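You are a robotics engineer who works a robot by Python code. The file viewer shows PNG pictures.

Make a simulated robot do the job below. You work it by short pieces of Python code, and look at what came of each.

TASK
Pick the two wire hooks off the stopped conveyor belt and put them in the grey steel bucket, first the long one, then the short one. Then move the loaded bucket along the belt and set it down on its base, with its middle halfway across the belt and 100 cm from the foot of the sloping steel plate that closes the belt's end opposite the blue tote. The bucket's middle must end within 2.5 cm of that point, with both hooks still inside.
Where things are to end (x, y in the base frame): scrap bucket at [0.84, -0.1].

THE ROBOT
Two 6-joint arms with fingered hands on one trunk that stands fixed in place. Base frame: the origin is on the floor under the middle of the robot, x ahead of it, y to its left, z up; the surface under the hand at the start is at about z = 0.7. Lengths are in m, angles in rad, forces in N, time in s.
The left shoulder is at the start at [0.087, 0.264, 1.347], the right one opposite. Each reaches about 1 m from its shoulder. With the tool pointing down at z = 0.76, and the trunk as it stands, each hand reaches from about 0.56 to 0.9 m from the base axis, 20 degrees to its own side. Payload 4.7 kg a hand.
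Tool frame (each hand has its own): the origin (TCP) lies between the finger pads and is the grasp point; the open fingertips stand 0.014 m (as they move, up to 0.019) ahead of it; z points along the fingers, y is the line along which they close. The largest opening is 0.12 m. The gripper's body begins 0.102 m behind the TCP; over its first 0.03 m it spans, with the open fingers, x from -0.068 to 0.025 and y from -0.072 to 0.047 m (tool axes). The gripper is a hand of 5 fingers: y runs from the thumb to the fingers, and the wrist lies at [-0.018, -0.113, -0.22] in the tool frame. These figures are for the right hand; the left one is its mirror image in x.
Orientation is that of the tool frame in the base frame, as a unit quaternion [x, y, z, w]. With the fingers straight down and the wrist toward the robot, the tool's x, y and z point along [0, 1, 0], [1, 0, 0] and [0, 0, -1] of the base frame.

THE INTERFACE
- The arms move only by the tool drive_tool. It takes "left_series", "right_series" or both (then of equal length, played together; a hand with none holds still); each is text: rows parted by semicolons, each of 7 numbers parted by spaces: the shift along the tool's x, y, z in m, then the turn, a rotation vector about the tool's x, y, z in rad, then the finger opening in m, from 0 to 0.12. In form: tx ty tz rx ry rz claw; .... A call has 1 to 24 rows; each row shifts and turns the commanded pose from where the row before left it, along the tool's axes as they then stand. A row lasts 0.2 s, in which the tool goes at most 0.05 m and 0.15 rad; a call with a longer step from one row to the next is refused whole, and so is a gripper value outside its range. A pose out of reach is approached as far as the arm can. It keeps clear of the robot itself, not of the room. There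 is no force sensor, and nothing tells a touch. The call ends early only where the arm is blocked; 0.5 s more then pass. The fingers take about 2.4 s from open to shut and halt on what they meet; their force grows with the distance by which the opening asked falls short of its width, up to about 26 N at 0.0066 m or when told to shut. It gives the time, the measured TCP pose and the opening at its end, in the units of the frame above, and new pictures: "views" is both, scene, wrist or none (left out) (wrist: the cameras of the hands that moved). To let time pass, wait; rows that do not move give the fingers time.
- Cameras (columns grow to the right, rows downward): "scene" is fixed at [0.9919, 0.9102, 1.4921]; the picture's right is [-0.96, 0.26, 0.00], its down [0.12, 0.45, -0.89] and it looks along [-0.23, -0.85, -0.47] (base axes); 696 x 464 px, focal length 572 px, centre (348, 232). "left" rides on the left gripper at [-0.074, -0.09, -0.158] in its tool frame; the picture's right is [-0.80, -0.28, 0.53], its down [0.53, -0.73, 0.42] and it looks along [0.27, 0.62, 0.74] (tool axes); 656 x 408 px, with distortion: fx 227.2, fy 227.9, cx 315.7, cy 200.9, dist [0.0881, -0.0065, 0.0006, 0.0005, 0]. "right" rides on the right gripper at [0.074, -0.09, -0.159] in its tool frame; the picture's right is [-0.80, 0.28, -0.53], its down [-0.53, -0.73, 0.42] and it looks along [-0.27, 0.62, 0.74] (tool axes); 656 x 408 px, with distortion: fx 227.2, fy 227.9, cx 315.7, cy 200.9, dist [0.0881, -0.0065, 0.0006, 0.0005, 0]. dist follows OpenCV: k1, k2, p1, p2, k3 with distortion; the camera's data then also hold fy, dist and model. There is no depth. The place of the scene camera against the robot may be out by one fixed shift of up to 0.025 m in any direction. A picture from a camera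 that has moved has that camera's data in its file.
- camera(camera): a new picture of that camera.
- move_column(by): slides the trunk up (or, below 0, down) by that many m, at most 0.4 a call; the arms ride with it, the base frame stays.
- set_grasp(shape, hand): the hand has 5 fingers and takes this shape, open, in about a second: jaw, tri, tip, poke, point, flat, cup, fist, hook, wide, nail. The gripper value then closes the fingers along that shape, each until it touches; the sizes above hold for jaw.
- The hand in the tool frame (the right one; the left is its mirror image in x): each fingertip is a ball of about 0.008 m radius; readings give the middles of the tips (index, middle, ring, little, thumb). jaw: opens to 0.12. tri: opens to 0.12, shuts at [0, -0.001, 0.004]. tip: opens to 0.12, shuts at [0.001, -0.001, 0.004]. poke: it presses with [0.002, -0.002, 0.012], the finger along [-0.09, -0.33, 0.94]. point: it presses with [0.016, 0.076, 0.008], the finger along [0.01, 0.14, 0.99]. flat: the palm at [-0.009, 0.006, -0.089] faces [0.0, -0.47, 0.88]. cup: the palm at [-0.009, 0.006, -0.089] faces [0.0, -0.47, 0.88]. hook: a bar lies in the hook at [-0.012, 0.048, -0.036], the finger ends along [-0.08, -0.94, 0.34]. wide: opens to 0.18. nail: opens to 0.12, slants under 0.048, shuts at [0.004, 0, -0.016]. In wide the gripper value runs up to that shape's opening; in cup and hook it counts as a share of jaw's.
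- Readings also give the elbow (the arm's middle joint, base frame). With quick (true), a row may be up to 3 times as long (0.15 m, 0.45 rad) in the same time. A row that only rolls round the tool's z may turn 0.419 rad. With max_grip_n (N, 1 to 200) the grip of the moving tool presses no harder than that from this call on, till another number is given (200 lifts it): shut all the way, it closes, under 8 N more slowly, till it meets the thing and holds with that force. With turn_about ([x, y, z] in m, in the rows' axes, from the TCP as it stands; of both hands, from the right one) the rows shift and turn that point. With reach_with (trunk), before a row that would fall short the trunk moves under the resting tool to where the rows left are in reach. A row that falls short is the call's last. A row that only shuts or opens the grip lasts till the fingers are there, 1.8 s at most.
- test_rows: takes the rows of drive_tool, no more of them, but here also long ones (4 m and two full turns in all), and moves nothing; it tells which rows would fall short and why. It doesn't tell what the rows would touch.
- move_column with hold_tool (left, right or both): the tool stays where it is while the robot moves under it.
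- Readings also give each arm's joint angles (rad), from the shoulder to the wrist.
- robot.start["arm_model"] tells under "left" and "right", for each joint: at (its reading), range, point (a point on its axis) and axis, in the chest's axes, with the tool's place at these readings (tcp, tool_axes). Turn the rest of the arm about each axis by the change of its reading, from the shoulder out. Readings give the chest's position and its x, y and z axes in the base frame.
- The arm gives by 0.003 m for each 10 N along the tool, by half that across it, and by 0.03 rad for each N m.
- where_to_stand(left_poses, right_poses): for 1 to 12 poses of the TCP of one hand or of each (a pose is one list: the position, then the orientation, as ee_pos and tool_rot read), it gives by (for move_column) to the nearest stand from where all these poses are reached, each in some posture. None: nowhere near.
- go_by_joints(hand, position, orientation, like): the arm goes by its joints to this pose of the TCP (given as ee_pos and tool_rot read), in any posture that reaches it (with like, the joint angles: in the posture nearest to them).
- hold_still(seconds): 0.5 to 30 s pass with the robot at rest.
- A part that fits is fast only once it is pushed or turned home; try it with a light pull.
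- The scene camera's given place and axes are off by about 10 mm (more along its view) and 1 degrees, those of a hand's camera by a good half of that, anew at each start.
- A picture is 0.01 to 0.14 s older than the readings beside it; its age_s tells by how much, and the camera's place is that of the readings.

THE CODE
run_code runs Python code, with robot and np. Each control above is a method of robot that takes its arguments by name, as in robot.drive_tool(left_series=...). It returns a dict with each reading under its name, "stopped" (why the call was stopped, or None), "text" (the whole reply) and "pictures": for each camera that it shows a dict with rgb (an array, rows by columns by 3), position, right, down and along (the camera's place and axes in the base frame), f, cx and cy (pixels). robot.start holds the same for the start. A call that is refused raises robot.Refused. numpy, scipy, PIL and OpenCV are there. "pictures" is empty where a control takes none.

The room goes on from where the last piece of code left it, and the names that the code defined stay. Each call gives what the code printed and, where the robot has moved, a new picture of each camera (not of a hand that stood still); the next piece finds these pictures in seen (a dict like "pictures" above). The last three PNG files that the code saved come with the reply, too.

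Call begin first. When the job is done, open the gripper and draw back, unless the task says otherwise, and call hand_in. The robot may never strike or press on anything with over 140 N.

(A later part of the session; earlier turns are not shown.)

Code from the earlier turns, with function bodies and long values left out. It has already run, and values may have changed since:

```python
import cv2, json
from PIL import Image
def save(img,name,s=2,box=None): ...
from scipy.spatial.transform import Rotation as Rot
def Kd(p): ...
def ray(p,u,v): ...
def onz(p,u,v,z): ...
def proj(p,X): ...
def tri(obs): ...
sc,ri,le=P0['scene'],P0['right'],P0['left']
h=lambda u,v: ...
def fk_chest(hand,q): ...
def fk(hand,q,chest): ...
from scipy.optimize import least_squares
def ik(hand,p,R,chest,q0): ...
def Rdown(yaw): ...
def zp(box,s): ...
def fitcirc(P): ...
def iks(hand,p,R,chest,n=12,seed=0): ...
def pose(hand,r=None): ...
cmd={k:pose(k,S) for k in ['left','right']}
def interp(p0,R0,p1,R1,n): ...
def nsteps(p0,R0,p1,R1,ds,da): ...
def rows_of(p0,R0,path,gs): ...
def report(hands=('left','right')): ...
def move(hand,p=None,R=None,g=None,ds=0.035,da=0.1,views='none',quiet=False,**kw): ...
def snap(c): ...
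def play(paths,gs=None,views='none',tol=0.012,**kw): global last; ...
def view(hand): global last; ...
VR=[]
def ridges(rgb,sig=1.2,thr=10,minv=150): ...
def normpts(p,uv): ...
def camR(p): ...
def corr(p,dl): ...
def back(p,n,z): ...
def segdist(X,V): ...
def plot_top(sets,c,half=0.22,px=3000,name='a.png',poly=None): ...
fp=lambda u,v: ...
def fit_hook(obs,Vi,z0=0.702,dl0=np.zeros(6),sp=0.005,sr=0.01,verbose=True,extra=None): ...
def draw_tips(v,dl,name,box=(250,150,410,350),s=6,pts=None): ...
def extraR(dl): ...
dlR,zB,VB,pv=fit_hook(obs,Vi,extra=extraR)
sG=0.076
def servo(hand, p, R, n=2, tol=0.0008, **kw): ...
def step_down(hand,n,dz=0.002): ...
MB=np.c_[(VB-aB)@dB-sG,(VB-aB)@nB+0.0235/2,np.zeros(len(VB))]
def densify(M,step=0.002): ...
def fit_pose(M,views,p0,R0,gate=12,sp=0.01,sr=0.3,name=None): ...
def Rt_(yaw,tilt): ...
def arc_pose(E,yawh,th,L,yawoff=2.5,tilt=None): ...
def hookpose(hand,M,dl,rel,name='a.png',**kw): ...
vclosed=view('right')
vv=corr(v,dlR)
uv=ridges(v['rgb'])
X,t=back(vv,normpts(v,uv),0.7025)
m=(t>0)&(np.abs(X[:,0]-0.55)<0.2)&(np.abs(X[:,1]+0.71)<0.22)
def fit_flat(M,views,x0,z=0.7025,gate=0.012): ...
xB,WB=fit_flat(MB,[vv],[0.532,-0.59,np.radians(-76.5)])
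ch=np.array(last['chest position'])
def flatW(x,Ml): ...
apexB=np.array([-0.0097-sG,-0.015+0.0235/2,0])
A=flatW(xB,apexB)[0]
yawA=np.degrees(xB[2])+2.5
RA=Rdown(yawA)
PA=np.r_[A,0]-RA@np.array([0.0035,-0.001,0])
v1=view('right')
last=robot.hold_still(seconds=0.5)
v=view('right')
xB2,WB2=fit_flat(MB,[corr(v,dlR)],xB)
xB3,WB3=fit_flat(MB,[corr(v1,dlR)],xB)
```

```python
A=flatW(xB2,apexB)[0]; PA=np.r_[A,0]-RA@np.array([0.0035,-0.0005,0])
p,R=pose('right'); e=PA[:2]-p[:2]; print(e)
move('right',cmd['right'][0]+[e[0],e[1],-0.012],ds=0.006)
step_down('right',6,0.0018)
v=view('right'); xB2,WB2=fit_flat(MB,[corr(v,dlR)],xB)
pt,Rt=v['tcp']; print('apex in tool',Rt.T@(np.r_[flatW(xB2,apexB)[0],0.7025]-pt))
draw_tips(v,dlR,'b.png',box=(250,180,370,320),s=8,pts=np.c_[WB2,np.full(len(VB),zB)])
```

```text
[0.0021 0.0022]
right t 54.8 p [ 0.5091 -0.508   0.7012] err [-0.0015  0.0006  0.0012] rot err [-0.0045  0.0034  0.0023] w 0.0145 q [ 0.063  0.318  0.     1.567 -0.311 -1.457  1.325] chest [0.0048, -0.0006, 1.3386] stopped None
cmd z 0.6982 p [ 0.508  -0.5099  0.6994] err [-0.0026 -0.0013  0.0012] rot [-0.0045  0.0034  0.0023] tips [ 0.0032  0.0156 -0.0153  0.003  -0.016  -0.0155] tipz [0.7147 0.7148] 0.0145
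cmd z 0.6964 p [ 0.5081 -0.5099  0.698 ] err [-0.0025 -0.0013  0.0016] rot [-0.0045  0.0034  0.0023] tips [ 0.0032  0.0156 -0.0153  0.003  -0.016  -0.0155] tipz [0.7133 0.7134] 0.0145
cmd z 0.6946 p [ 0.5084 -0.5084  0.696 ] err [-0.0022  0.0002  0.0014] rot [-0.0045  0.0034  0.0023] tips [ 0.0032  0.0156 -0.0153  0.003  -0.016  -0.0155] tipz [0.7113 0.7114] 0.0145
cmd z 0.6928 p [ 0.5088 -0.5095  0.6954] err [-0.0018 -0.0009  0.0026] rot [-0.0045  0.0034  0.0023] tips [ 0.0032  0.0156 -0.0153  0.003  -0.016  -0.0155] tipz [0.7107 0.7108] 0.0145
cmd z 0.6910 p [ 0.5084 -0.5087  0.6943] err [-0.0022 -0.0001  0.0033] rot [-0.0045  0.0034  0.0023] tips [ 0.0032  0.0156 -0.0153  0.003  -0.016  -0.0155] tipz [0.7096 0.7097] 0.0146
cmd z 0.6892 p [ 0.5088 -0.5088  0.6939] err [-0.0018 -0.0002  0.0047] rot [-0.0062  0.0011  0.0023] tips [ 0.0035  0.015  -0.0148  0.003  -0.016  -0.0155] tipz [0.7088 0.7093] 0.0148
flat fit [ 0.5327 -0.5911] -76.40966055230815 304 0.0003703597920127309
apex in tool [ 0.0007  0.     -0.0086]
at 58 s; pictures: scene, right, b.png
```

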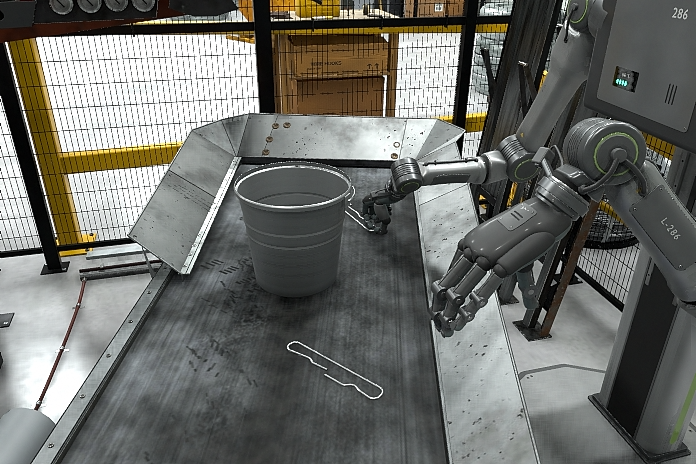

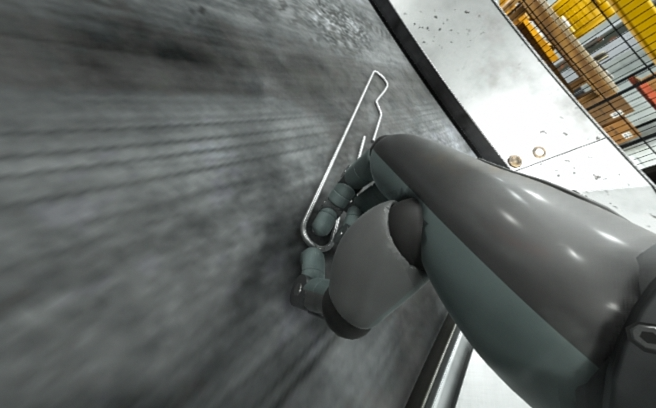

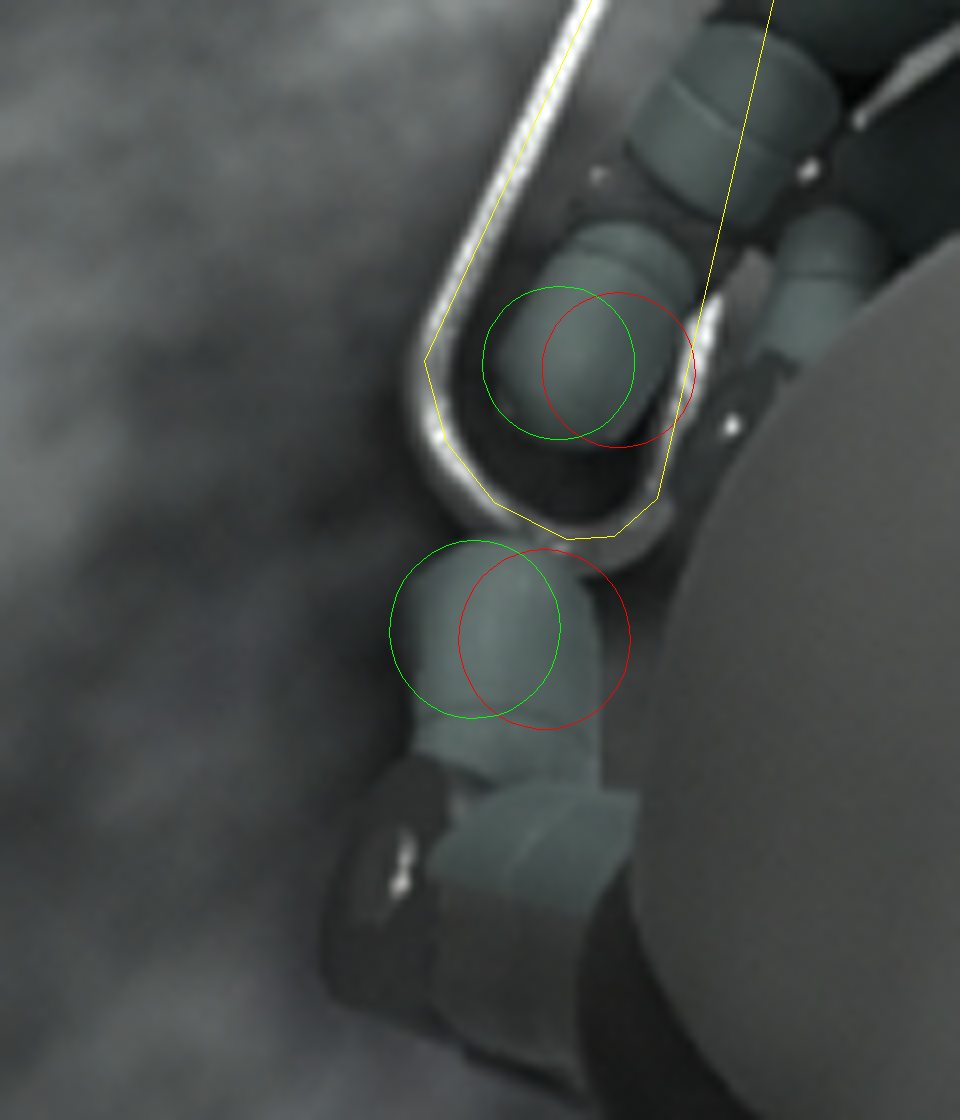

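```python
def tips(hand): 
    t=np.array(last[hand+'_fingertips'])[[0,4]]; print('  tips',t.ravel(),'w',last[hand+'_width'],'z',last[hand+'_ee_pos'][2],'t',last['t'])
def crop(v,box=(265,190,365,300),s=6): return cv2.resize(v['rgb'][box[1]:box[3],box[0]:box[2]],None,fx=s,fy=s,interpolation=cv2.INTER_CUBIC)
def bright(im,gm=0.7): return (255*(im/255.)**gm).astype(np.uint8)
move('right',cmd['right'][0]+[0,0,-0.001],quiet=True)
cs=[]
for i in range(3):
    move('right',g=0.0,max_grip_n=5,quiet=True); tips('right')
cs.append(crop(view('right')))
move('right',cmd['right'][0]+[0,0,0.02],ds=0.004,quiet=True); tips('right')
cs.append(crop(view('right')))
Image.fromarray(bright(np.hstack(cs))).save('a.png')
```

```text
tips [ 0.0043  0.0102 -0.0149  0.0023 -0.0115 -0.0161] w 0.0045 z 0.6936 t 59.8
  tips [ 0.0039  0.0106 -0.0159  0.0032 -0.0115 -0.0169] w 0.0061 z 0.6926 t 60.6
  tips [ 0.0039  0.0106 -0.0159  0.0032 -0.0115 -0.0169] w 0.0059 z 0.6926 t 61.0
  tips [ 0.0039  0.009  -0.0143  0.0021 -0.0106 -0.0165] w 0.0009 z 0.7099 t 62.6
at 63 s; pictures: scene, right, a.png
```

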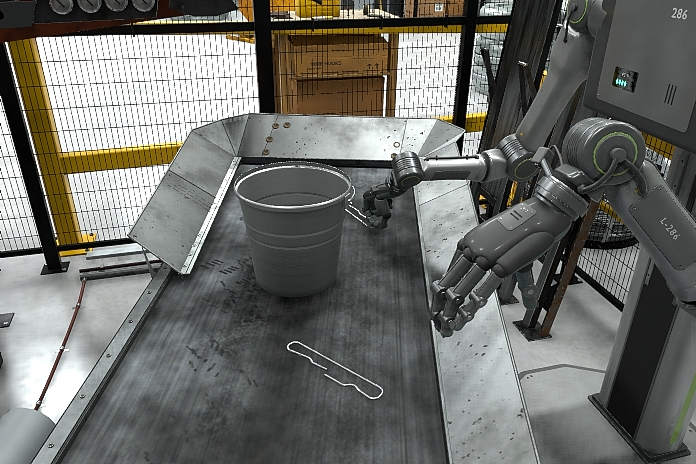

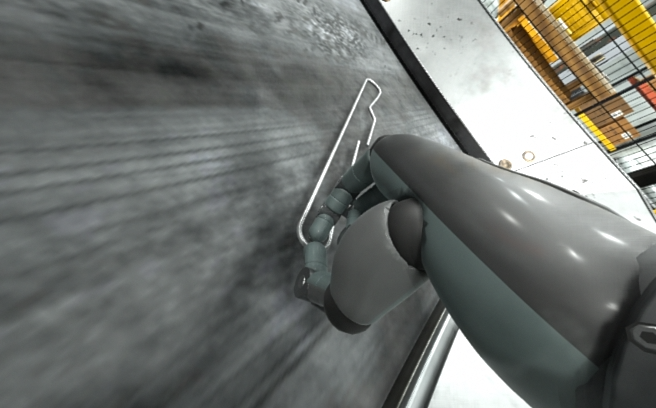

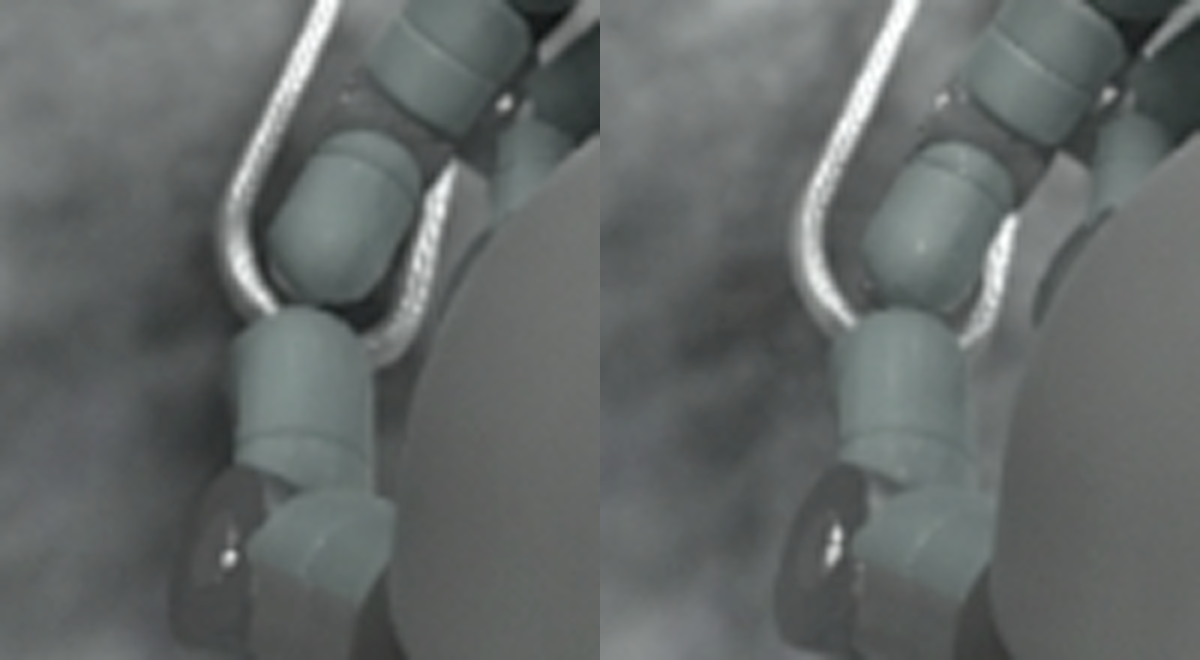

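```python
MA=MB-apexB   # hook model with origin at the apex
pt,Rt=pose('right')
RH=Rot.from_euler('z',xB2[2]).as_matrix()@Rot.from_euler('y',0.04).as_matrix()
relA=(np.array([0.001,0,-0.007]),Rt.T@RH)
cs=[]
for i in range(3):
    relA,W=hookpose('right',MA,dlR,relA,name=None,gate=6); tips('right')
    cs.append(crop(view('right'),s=4))
    last=robot.hold_still(seconds=4)
Image.fromarray(bright(np.hstack(cs))).save('a.png')
save(bright(snap('scene')['rgb']),'b.png',10,(335,180,415,245))
```

```text
[307] w 0.0009 grip pt in tool [ 0.0045 -0.0045 -0.0062] axis in tool [-0.0435  0.9983  0.0383] y [0.9989 0.0427 0.0215] axis [ 0.2368 -0.9709 -0.0367] lowest [ 0.6058 -0.8604  0.7023] highest [ 0.5    -0.5112  0.7162]
  tips [ 0.0039  0.009  -0.0143  0.0021 -0.0106 -0.0165] w 0.0009 z 0.7099 t 62.6
[303] w 0.0013 grip pt in tool [ 0.005  -0.0051 -0.0075] axis in tool [-0.0452  0.9981  0.0424] y [0.9989 0.0448 0.0107] axis [ 0.2352 -0.9712 -0.0386] lowest [ 0.6056 -0.86    0.7028] highest [ 0.5045 -0.5059  0.7173]
  tips [ 0.0039  0.009  -0.0143  0.0021 -0.0106 -0.0165] w 0.0013 z 0.7098 t 66.6
[321] w 0.0012 grip pt in tool [ 0.0053 -0.0056 -0.0076] axis in tool [-0.0459  0.9981  0.0404] y [0.9989 0.0456 0.0073] axis [ 0.2345 -0.9713 -0.0388] lowest [ 0.6055 -0.8596  0.7029] highest [ 0.5047 -0.5054  0.7174]
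  tips [ 0.0044  0.0094 -0.0146  0.0034 -0.0106 -0.0154] w 0.0012 z 0.7098 t 70.6
at 75 s; pictures: scene, a.png, b.png
```

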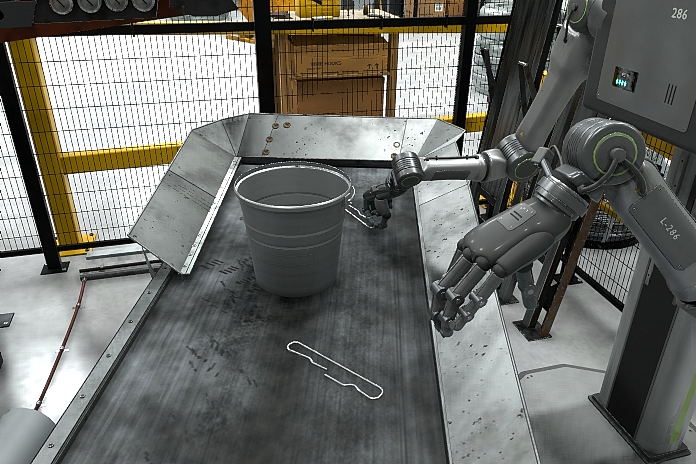

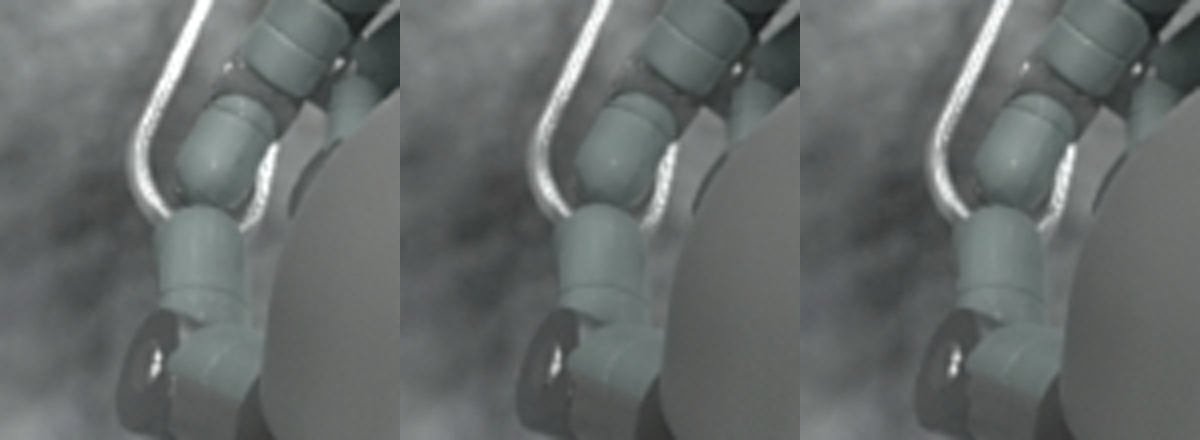

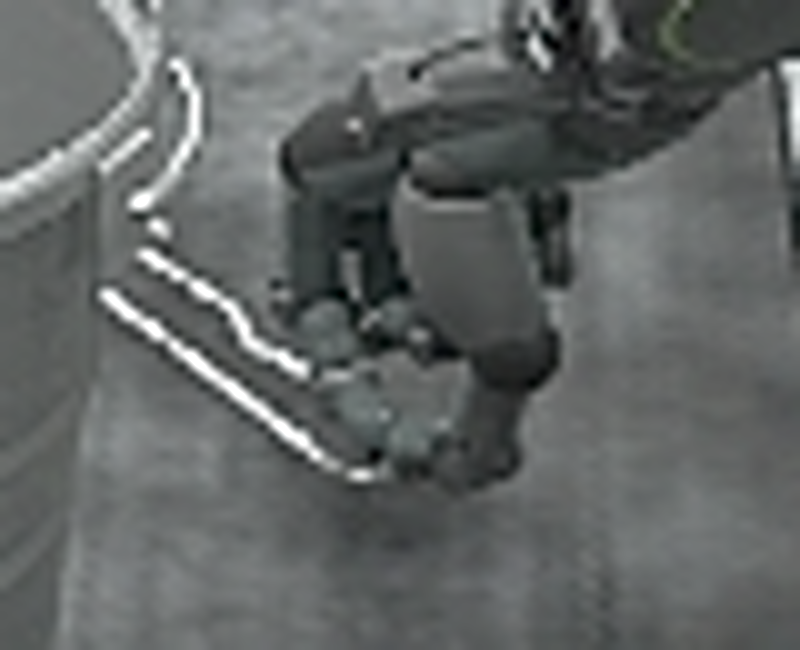

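```python
cs=[crop(view('right'),s=4)]
c=cmd['right'][0].copy(); c[2]=0.6895
move('right',c,ds=0.004,quiet=True); tips('right'); cs.append(crop(view('right'),s=4))
relA,W=hookpose('right',MA,dlR,relA,name=None,gate=6)
for F in [9,14,20,26]:
    move('right',g=0.0,max_grip_n=F,quiet=True); last=robot.hold_still(seconds=0.8); tips('right'); cs.append(crop(view('right'),s=4))
    relA,W=hookpose('right',MA,dlR,relA,name=None,gate=6)
Image.fromarray(bright(np.vstack([np.hstack(cs[:3]),np.hstack(cs[3:])]))).save('a.png')
```

```text
tips [ 0.0051  0.0072 -0.0153  0.0034 -0.0106 -0.0154] w 0.0026 z 0.6956 t 76.0
[313] w 0.0026 grip pt in tool [ 0.0052 -0.0046 -0.0096] axis in tool [-0.051   0.9986  0.011 ] y [ 0.9986  0.0511 -0.0115] axis [ 0.2318 -0.9728 -0.005 ] lowest [ 0.5781 -0.8632  0.7032] highest [ 0.5279 -0.5102  0.7053]
  tips [ 0.0039  0.0085 -0.0163  0.0021 -0.0113 -0.0169] w 0.0036 z 0.6951 t 77.3
[311] w 0.0036 grip pt in tool [ 0.0053 -0.0048 -0.0109] axis in tool [-0.0518  0.9986  0.0123] y [ 0.9985  0.052  -0.0184] axis [ 0.231  -0.9729 -0.0063] lowest [ 0.5779 -0.8628  0.7033] highest [ 0.5281 -0.5097  0.7061]
  tips [ 0.0043  0.0091 -0.0149  0.0017 -0.0107 -0.0168] w 0.0026 z 0.6952 t 78.5
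[307] w 0.0026 grip pt in tool [ 0.0056 -0.005  -0.011 ] axis in tool [-0.052   0.9986  0.0128] y [ 0.9984  0.0523 -0.0223] axis [ 0.2308 -0.973  -0.0068] lowest [ 0.578  -0.8626  0.7033] highest [ 0.5282 -0.5096  0.7065]
  tips [ 0.0043  0.0091 -0.0149  0.0016 -0.011  -0.0152] w 0.0019 z 0.6954 t 79.7
[315] w 0.0019 grip pt in tool [ 0.0055 -0.0051 -0.0112] axis in tool [-0.0525  0.9985  0.0137] y [ 0.9983  0.0529 -0.0241] axis [ 0.2303 -0.9731 -0.0077] lowest [ 0.5778 -0.8624  0.7033] highest [ 0.5282 -0.5093  0.7069]
  tips [ 0.0043  0.0091 -0.0149  0.0016 -0.011  -0.0152] w 0.0013 z 0.6955 t 80.9
[306] w 0.0013 grip pt in tool [ 0.0056 -0.0052 -0.0112] axis in tool [-0.0509  0.9986  0.016 ] y [ 0.9984  0.0513 -0.0236] axis [ 0.2299 -0.9732 -0.0078] lowest [ 0.5778 -0.8624  0.7033] highest [ 0.5283 -0.5093  0.7069]
at 81 s; pictures: scene, right, a.png
```

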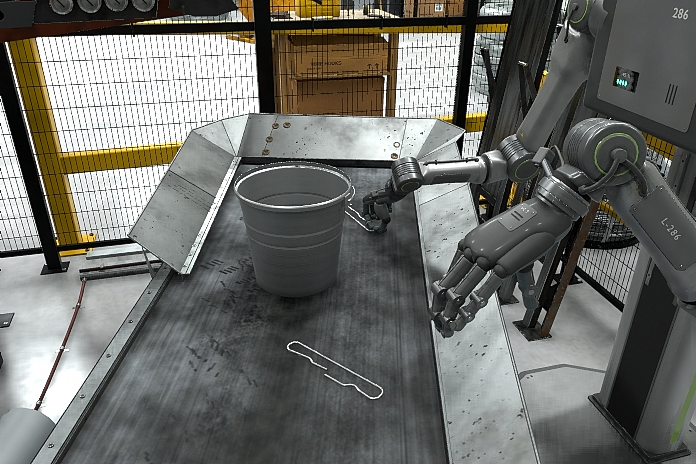

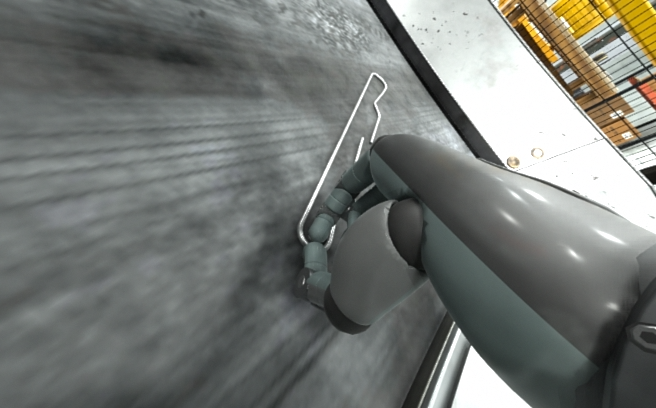

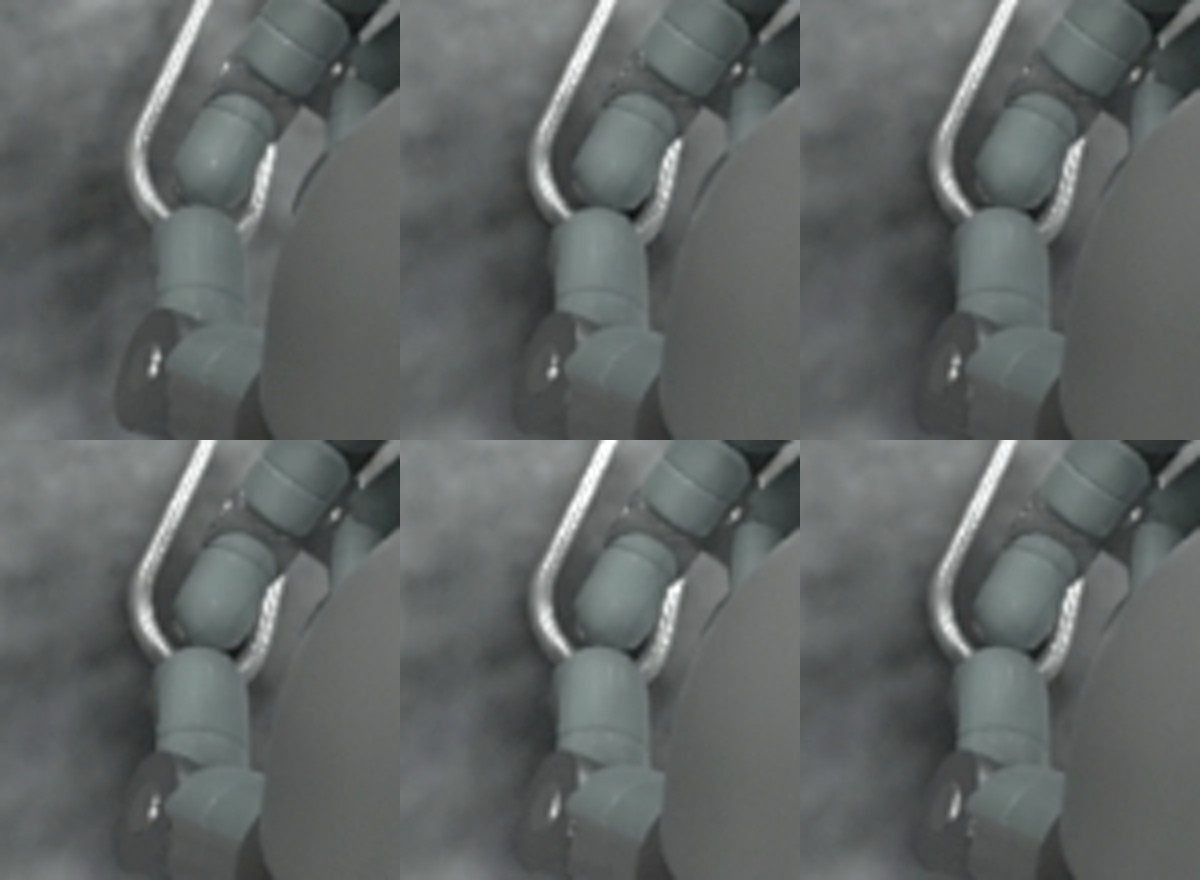

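```python
cs=[crop(view('right'),s=4)]
move('right',cmd['right'][0]+[0,0,0.025],ds=0.004,quiet=True); tips('right'); cs.append(crop(view('right'),s=4))
relA,W=hookpose('right',MA,dlR,relA,name=None,gate=6)
last=robot.hold_still(seconds=6); tips('right'); cs.append(crop(view('right'),s=4))
relA,W=hookpose('right',MA,dlR,relA,name=None,gate=6)
Image.fromarray(bright(np.hstack(cs))).save('a.png')
```

```text
tips [ 0.0043  0.0091 -0.0149  0.0016 -0.011  -0.0152] w 0.0005 z 0.7156 t 82.7
[307] w 0.0005 grip pt in tool [ 0.0053 -0.005  -0.0114] axis in tool [-0.0509  0.9967  0.0637] y [ 0.9985  0.0521 -0.0178] axis [ 0.2274 -0.9718 -0.0619] lowest [ 0.5892 -0.8654  0.7039] highest [ 0.5151 -0.5027  0.727 ]
  tips [ 0.0043  0.0091 -0.0149  0.0016 -0.011  -0.0152] w 0.0005 z 0.7156 t 88.7
[305] w 0.0005 grip pt in tool [ 0.0053 -0.0048 -0.0111] axis in tool [-0.0507  0.9967  0.0632] y [ 0.9985  0.0519 -0.0176] axis [ 0.2276 -0.9718 -0.0614] lowest [ 0.5893 -0.8656  0.7038] highest [ 0.5151 -0.5029  0.7267]
at 89 s; pictures: scene, right, a.png
```

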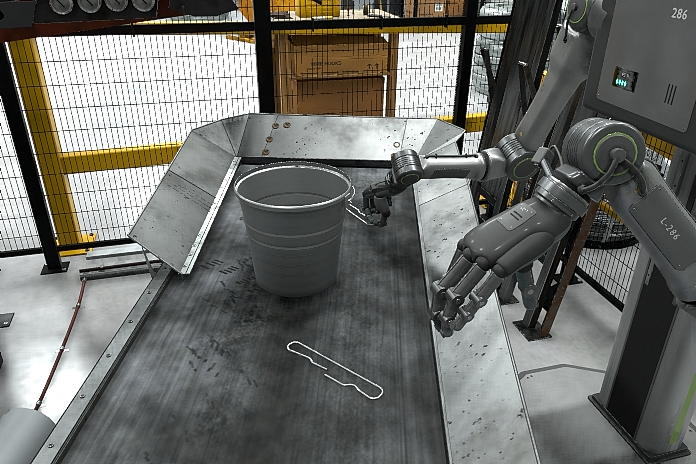

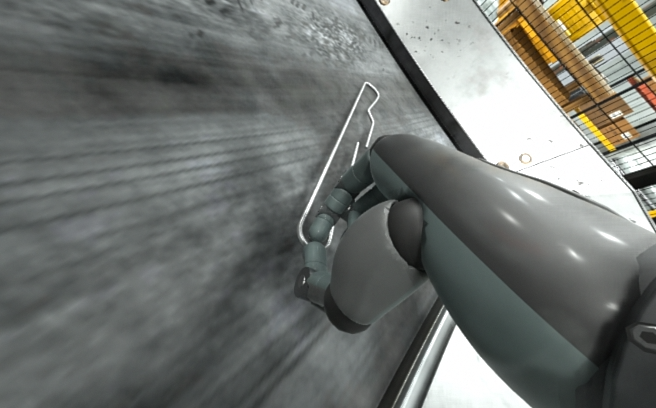

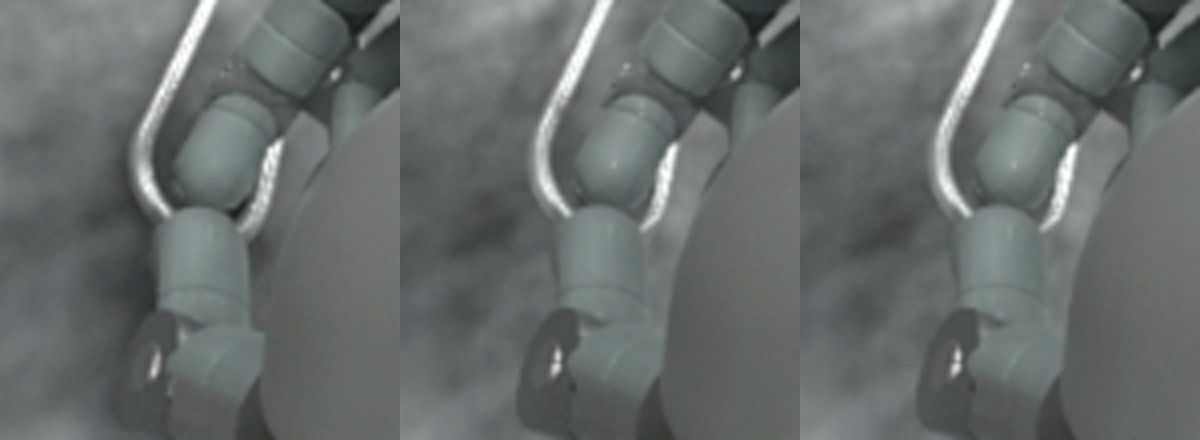

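```python
def Rp(yaw,beta=0,tilt=0): return Rdown(yaw)@Rot.from_euler('y',tilt,degrees=True).as_matrix()@Rot.from_euler('x',-beta,degrees=True).as_matrix()
ch=np.array(last['chest position'])+[0,0,0.11]
q=last['right_joint angles']
for p,yaw,b in [((0.51,-0.505,0.716),-74,0),((0.525,-0.55,0.88),-74,0),((0.55,-0.65,1.0),-74,0),((0.575,-0.76,1.055),-74,0),((0.575,-0.76,1.1),-74,0),((0.62,-0.66,1.1),-40,0),((0.62,-0.62,1.2),-20,0),((0.64,-0.6,1.37),-10,0),((0.64,-0.6,1.37),-10,10),((0.7,-0.45,1.37),0,10),((0.775,-0.32,1.37),0,10),((0.775,-0.32,1.37),0,0),((0.775,-0.32,1.07),0,0),((0.70,-0.32,1.07),0,0),((0.9,-0.32,1.03),0,0)]:
    q,e=ik('right',np.array(p),Rp(yaw,b),ch,q); print(p,yaw,b,q,round(e,4),fk('right',q,ch)[2][3])
```

```text
(0.51, -0.505, 0.716) -74 0 [ 0.1112  0.2616  0.      1.2116 -0.3892 -1.1777  1.4419] 0.0 [ 0.1531 -0.373   1.0431]
(0.525, -0.55, 0.88) -74 0 [ 0.106   0.4612  0.      1.646  -0.1589 -1.582   1.2976] 0.0 [ 0.1502 -0.4527  1.0729]
(0.55, -0.65, 1.0) -74 0 [ 0.1945  0.7853  0.      1.6583  0.1664 -1.678   1.2962] 0.0 [ 0.1797 -0.562   1.1613]
(0.575, -0.76, 1.055) -74 0 [ 0.295   0.9738  0.      1.3929  0.3498 -1.5201  1.1888] 0.0 [ 0.2049 -0.6098  1.2339]
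(0.575, -0.76, 1.1) -74 0 [ 0.3166  1.0365  0.      1.4457  0.4096 -1.5929  1.1928] 0.0 [ 0.2065 -0.6235  1.2585]
(0.62, -0.66, 1.1) -40 0 [ 0.2973  0.9854  0.      1.6079  0.5486 -1.4211  0.7839] 0.0 [ 0.2047 -0.6125  1.2382]
(0.62, -0.62, 1.2) -20 0 [ 0.3493  1.1563  0.      1.7195  0.8759 -1.4163  0.5619] 0.0 [ 0.2039 -0.646   1.3064]
(0.64, -0.6, 1.37) -10 0 [ 0.6884  1.2488  0.      1.6181  1.0906 -1.6429  0.368 ] 0.0 [ 0.267  -0.6443  1.3941]
(0.64, -0.6, 1.37) -10 10 [ 0.5269  1.357   0.      1.754   1.1031 -1.3742  0.4837] 0.0 [ 0.2144 -0.6667  1.4055]
(0.7, -0.45, 1.37) 0 10 [ 0.796   0.9508  0.      1.8162  0.8633 -1.6887  0.4003] 0.0 [ 0.3513 -0.5723  1.3287]
(0.775, -0.32, 1.37) 0 10 [ 0.9916  0.554   0.      1.6911  0.4727 -1.827   0.3099] 0.0 [ 0.4524 -0.4222  1.3019]
(0.775, -0.32, 1.37) 0 0 [ 1.0808  0.5401  0.      1.5305  0.4945 -1.9392  0.2688] 0.0 [ 0.4708 -0.4065  1.333 ]
(0.775, -0.32, 1.07) 0 0 [ 0.6451  0.3468  0.      1.47    0.2895 -1.4555  0.1512] 0.0 [ 0.3664 -0.377   1.1536]
(0.7, -0.32, 1.07) 0 0 [ 0.4989  0.358   0.      1.7552  0.2979 -1.5864  0.1993] 0.0 [ 0.3139 -0.3932  1.1173]
(0.9, -0.32, 1.03) 0 0 [ 0.9698  0.3157  0.      0.6714  0.3052 -0.9999  0.011 ] 0.0 [ 0.4591 -0.331   1.2567]
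at 89 s; pictures: none, as the robot has not moved
```

```python
save(bright(sc['rgb'],0.5),'a.png',4,(0,0,320,110))
save(bright(ri['rgb'],0.5),'b.png',4,(400,0,656,240))
save(bright(VR[1]['rgb'],0.5),'c.png',4,(400,0,656,240))
```

```text
at 89 s; pictures: a.png, b.png, c.png
```

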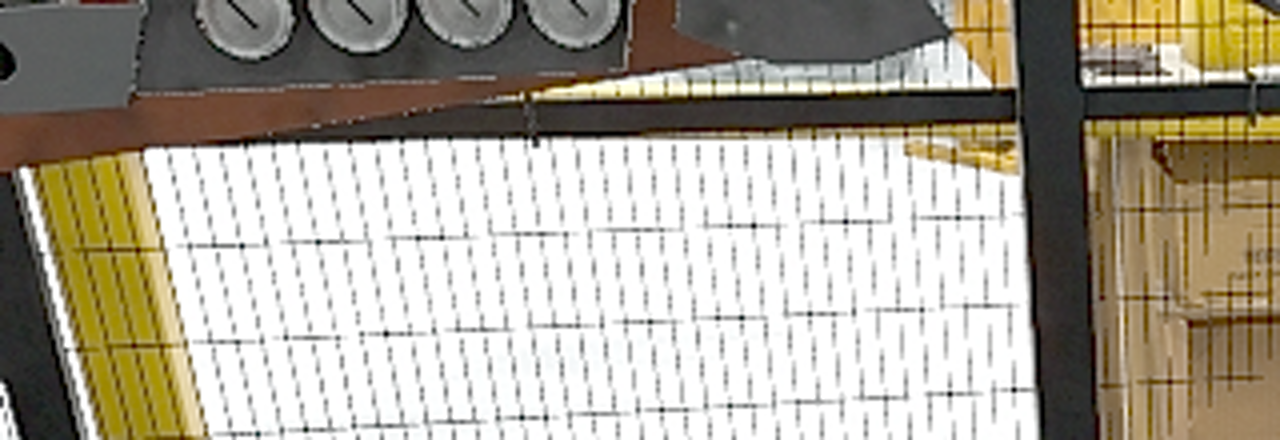

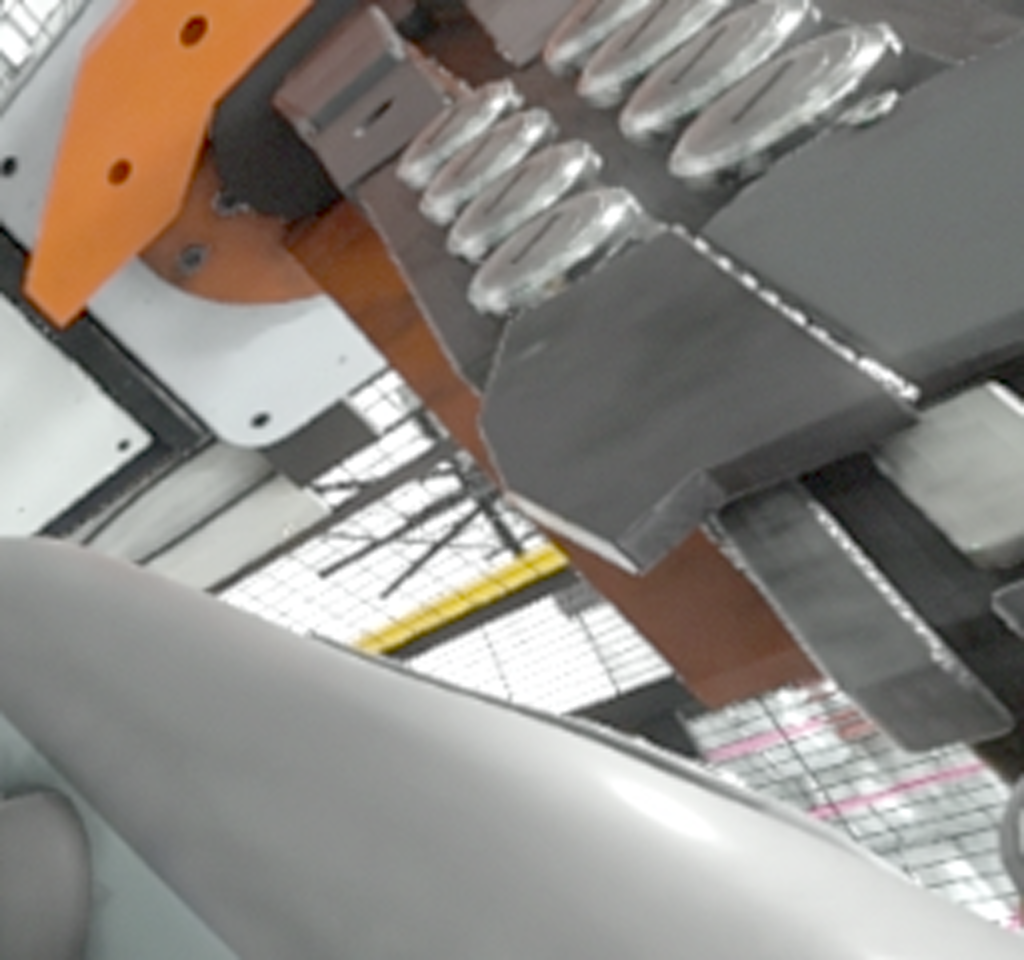

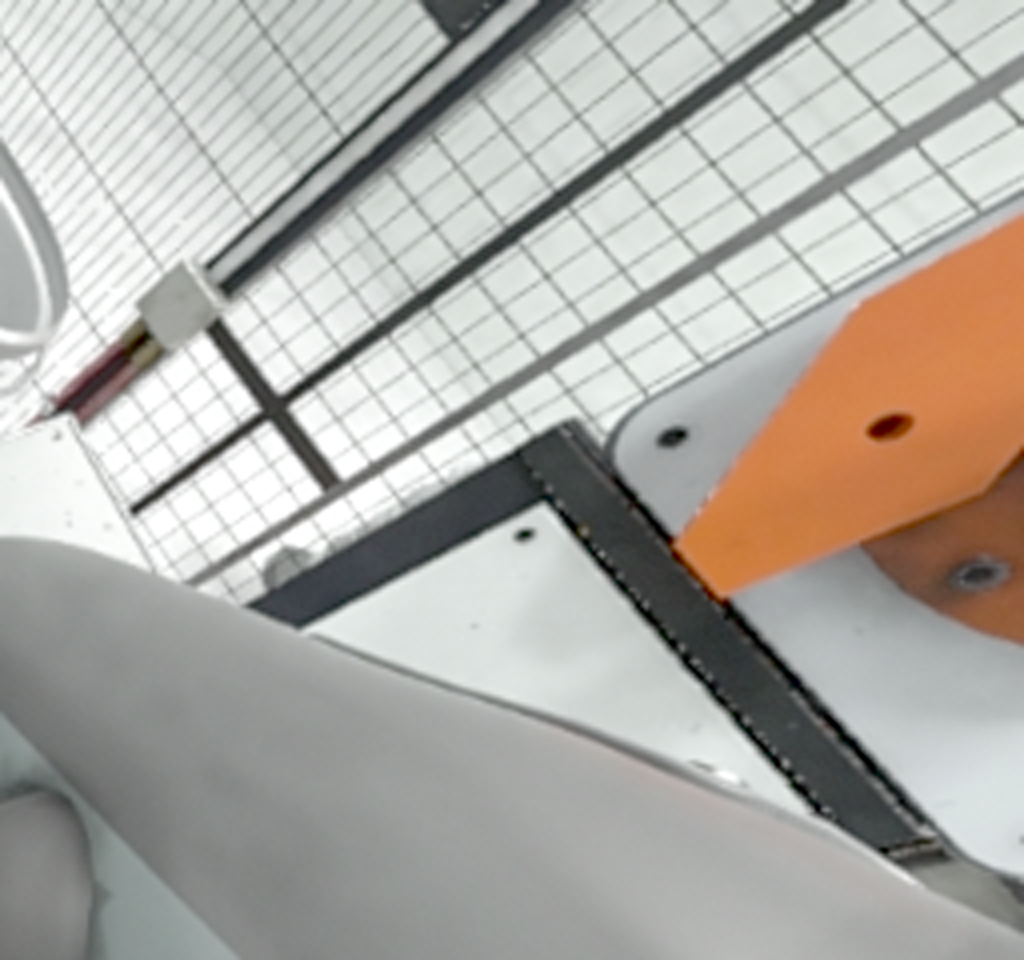

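```python
z1=zp((0,0),4); z2=zp((400,0),4); riC=corr(ri,dlR)
for ps,pr in [((575,5),(555,250)),((250,15),(455,135)),((950,38),(710,470)),((870,62),(640,570)),((745,60),(505,495)),((678,35),(480,420))]:
    print(tri([(sc,*z1(*ps)),(riC,*z2(*pr))]))
for pr in [(915,400),(1020,340),(1020,50),(680,230),(1010,720),(900,750)]:
    o,r=ray(riC,*z2(*pr)); print(pr,r,[(o+r*t).round(2) for t in (0.5,0.6,0.7)])
```

```text
(array([ 1.083 , -0.775 ,  1.3283]), [0.0031446223850200286, 0.003144622385019999])
(array([ 1.2788, -0.7722,  1.3248]), [0.0062377200442963725, 0.006237720044296137])
(array([ 0.8449, -0.7511,  1.3163]), [0.009495480948404977, 0.00949548094840508])
(array([ 0.8955, -0.8238,  1.2881]), [0.003470438849561583, 0.0034704388495613507])
(array([ 0.9791, -0.8178,  1.2784]), [0.01088043408445983, 0.010880434084459635])
(array([ 1.0205, -0.7991,  1.2915]), [0.017111175805718012, 0.017111175805717475])
(915, 400) [ 0.7723 -0.6342  0.0363] [array([ 0.83, -0.75,  1.36]), array([ 0.91, -0.81,  1.37]), array([ 0.98, -0.88,  1.37])]
(1020, 340) [ 0.7742 -0.6288  0.073 ] [array([ 0.83, -0.75,  1.38]), array([ 0.91, -0.81,  1.39]), array([ 0.99, -0.87,  1.4 ])]
(1020, 50) [ 0.8487 -0.5131  0.128 ] [array([ 0.87, -0.69,  1.41]), array([ 0.95, -0.74,  1.42]), array([ 1.04, -0.79,  1.43])]
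(680, 230) [ 0.865  -0.5016  0.0152] [array([ 0.88, -0.68,  1.35]), array([ 0.96, -0.73,  1.35]), array([ 1.05, -0.78,  1.36])]
(1010, 720) [ 0.6387 -0.7693 -0.0162] [array([ 0.76, -0.82,  1.34]), array([ 0.83, -0.9 ,  1.34]), array([ 0.89, -0.97,  1.33])]
(900, 750) [ 0.6381 -0.768  -0.0543] [array([ 0.76, -0.82,  1.32]), array([ 0.83, -0.89,  1.31]), array([ 0.89, -0.97,  1.31])]
at 89 s; pictures: none, as the robot has not moved
```

```python
last=robot.move_column(by=0.11,hold_tool='right'); print(last['stopped'],last['chest position'],last['right_ee_pos'],last['left_ee_pos'],last['right_width'])
for k in cmd: cmd[k]=pose(k)
E=np.array([0.5893,-0.8656,0.7025]); u=np.array([-0.2276,0.9718,0]); u/=np.linalg.norm(u)
RA=Rdown(-74)
def apex_path(ths,drag):
    out=[]
    for th,dg in zip(ths,drag):
        g=E+u*dg+0.371*(u*np.cos(np.radians(th))+np.array([0,0,1.])*np.sin(np.radians(th)))
        out.append((g-RA@np.array([0.005,-0.005,-0.011]),RA))
    return out
pth=apex_path(np.linspace(4,30,14)[1:],np.linspace(0,0.01,14)[1:]); print(pth[0][0],cmd['right'][0])
play({'right':pth}); report(['right']); tips('right')
relA=(relA[0],Rot.from_euler('x',26,degrees=True).as_matrix()@relA[1])
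relA,W=hookpose('right',MA,dlR,relA,name='a.png',gate=10)
Image.fromarray(bright(crop(view('right'),s=6))).save('b.png')
```

```text
None [0.0049, -0.001, 1.4467] [0.5095, -0.5091, 0.7154] [0.6423, 0.3637, 1.1501] 0.0005
[ 0.5016 -0.5118  0.7303] [ 0.5095 -0.5091  0.7154]
right t 94.1 p [ 0.5127 -0.5487  0.8782] err [0.0024 0.0005 0.0012] rot err [0.004  0.0006 0.0037] w 0.0 q [ 0.068  0.468  0.     1.705 -0.15  -1.597  1.302] chest [0.0044, -0.001, 1.447] stopped None
  tips [ 0.0042  0.0104 -0.0133  0.0012 -0.0089 -0.0183] w 0.0 z 0.8782 t 94.1
[170] w 0.0 grip pt in tool [ 0.002  -0.0028 -0.0129] axis in tool [-0.0575  0.8689  0.4916] y [ 0.9972  0.0739 -0.014 ] axis [ 0.1871 -0.8485 -0.4951] lowest [ 0.5749 -0.8622  0.7073] highest [ 0.5157 -0.5454  0.891 ]
at 94 s; pictures: scene, right, left, a.png, b.png
```

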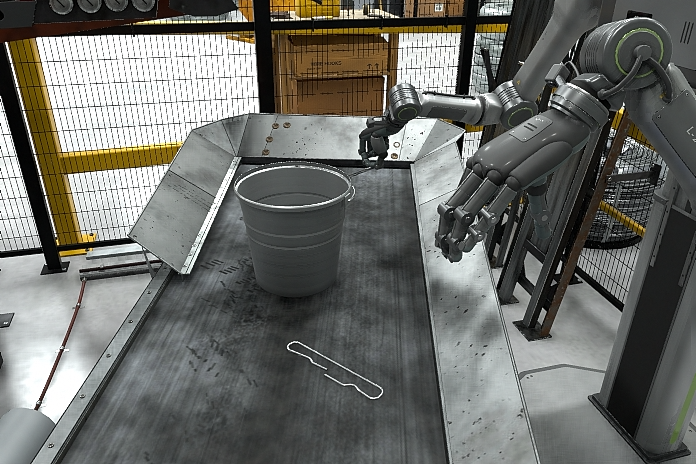

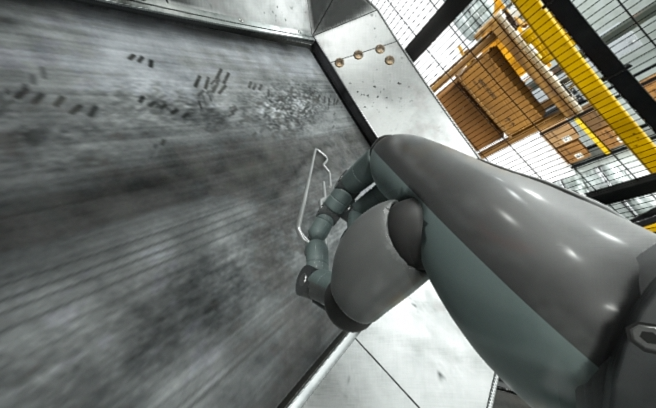

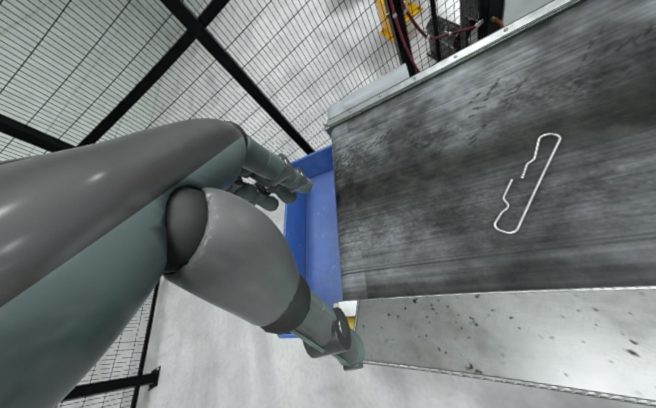

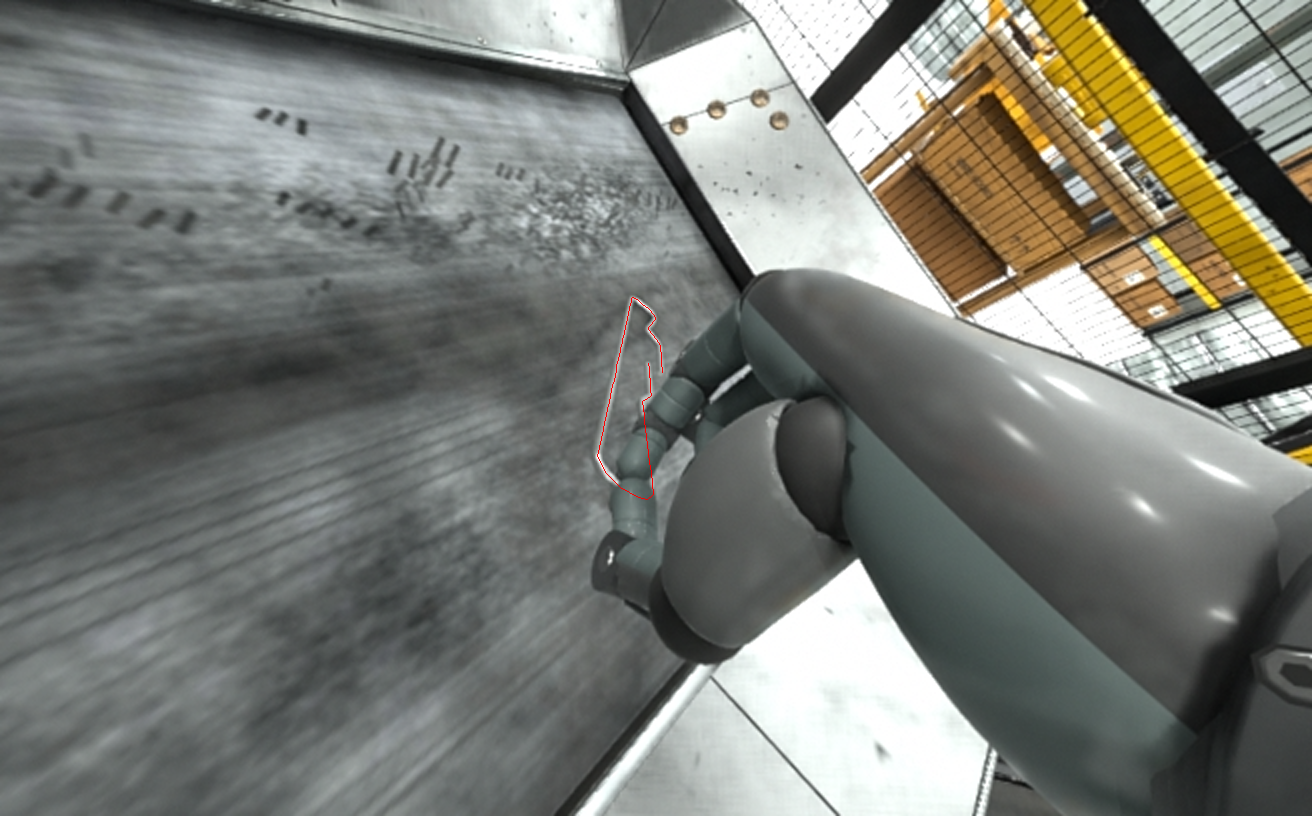

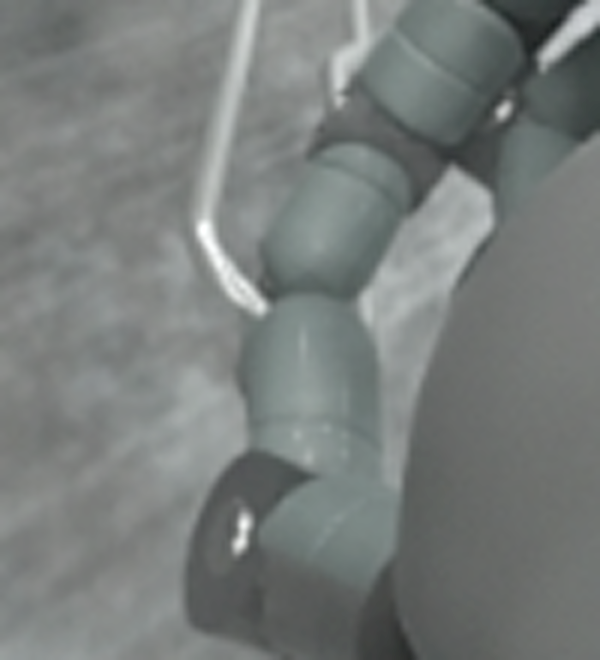

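```python
def hp(hand,M,dl,rel,**kw):
    v=view(hand); v['minv']=110; v['thr']=5; pt,Rt=v['tcp']
    ph,Rh,ns=fit_pose(M,[corr(v,dl)],pt+Rt@rel[0],Rt@rel[1],sp=0.002,**kw)
    W=ph+M@Rh.T; a=(Rt.T@Rh)[:,0]
    print(ns,'pt in tool',Rt.T@(ph-pt),'axis in tool',a,'hinge deg %.1f'%np.degrees(np.arctan2(a[2],a[1])),'lowest',W[W[:,2].argmin()])
    return (rel[0],Rt.T@Rh),W,v
relA=(np.array([0.004,-0.004,-0.012]),relA[1])
cs=[]
relA,W,v=hp('right',MA,dlR,relA,gate=5); tips('right'); cs.append(crop(v,(265,130,365,300),4))
for i in range(2):
    move('right',cmd['right'][0]+[0,0,0.01],ds=0.005,quiet=True); last=robot.hold_still(seconds=0.5)
    relA,W,v=hp('right',MA,dlR,relA,gate=5); tips('right'); cs.append(crop(v,(265,130,365,300),4))
Image.fromarray(bright(np.hstack(cs))).save('a.png')
```

```text
[201] pt in tool [ 0.0021 -0.0031 -0.0133] axis in tool [-0.0573  0.8688  0.4918] hinge deg 29.5 lowest [ 0.5751 -0.8618  0.7076]
  tips [ 0.0042  0.0104 -0.0133  0.0012 -0.0089 -0.0183] w 0.0 z 0.8782 t 94.1
[172] pt in tool [ 0.0044 -0.0028 -0.0126] axis in tool [-0.0615  0.8535  0.5174] hinge deg 31.2 lowest [ 0.5708 -0.8574  0.7066]
  tips [ 0.0042  0.0104 -0.0133  0.0012 -0.0089 -0.0183] w 0.0004 z 0.8874 t 95.4
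[162] pt in tool [ 0.005  -0.0026 -0.0125] axis in tool [-0.0577  0.8351  0.547 ] hinge deg 33.2 lowest [ 0.571  -0.8495  0.7073]
  tips [ 0.0042  0.0104 -0.0133  0.0016 -0.0092 -0.0173] w 0.0004 z 0.8993 t 96.8
at 97 s; pictures: scene, right, a.png
```

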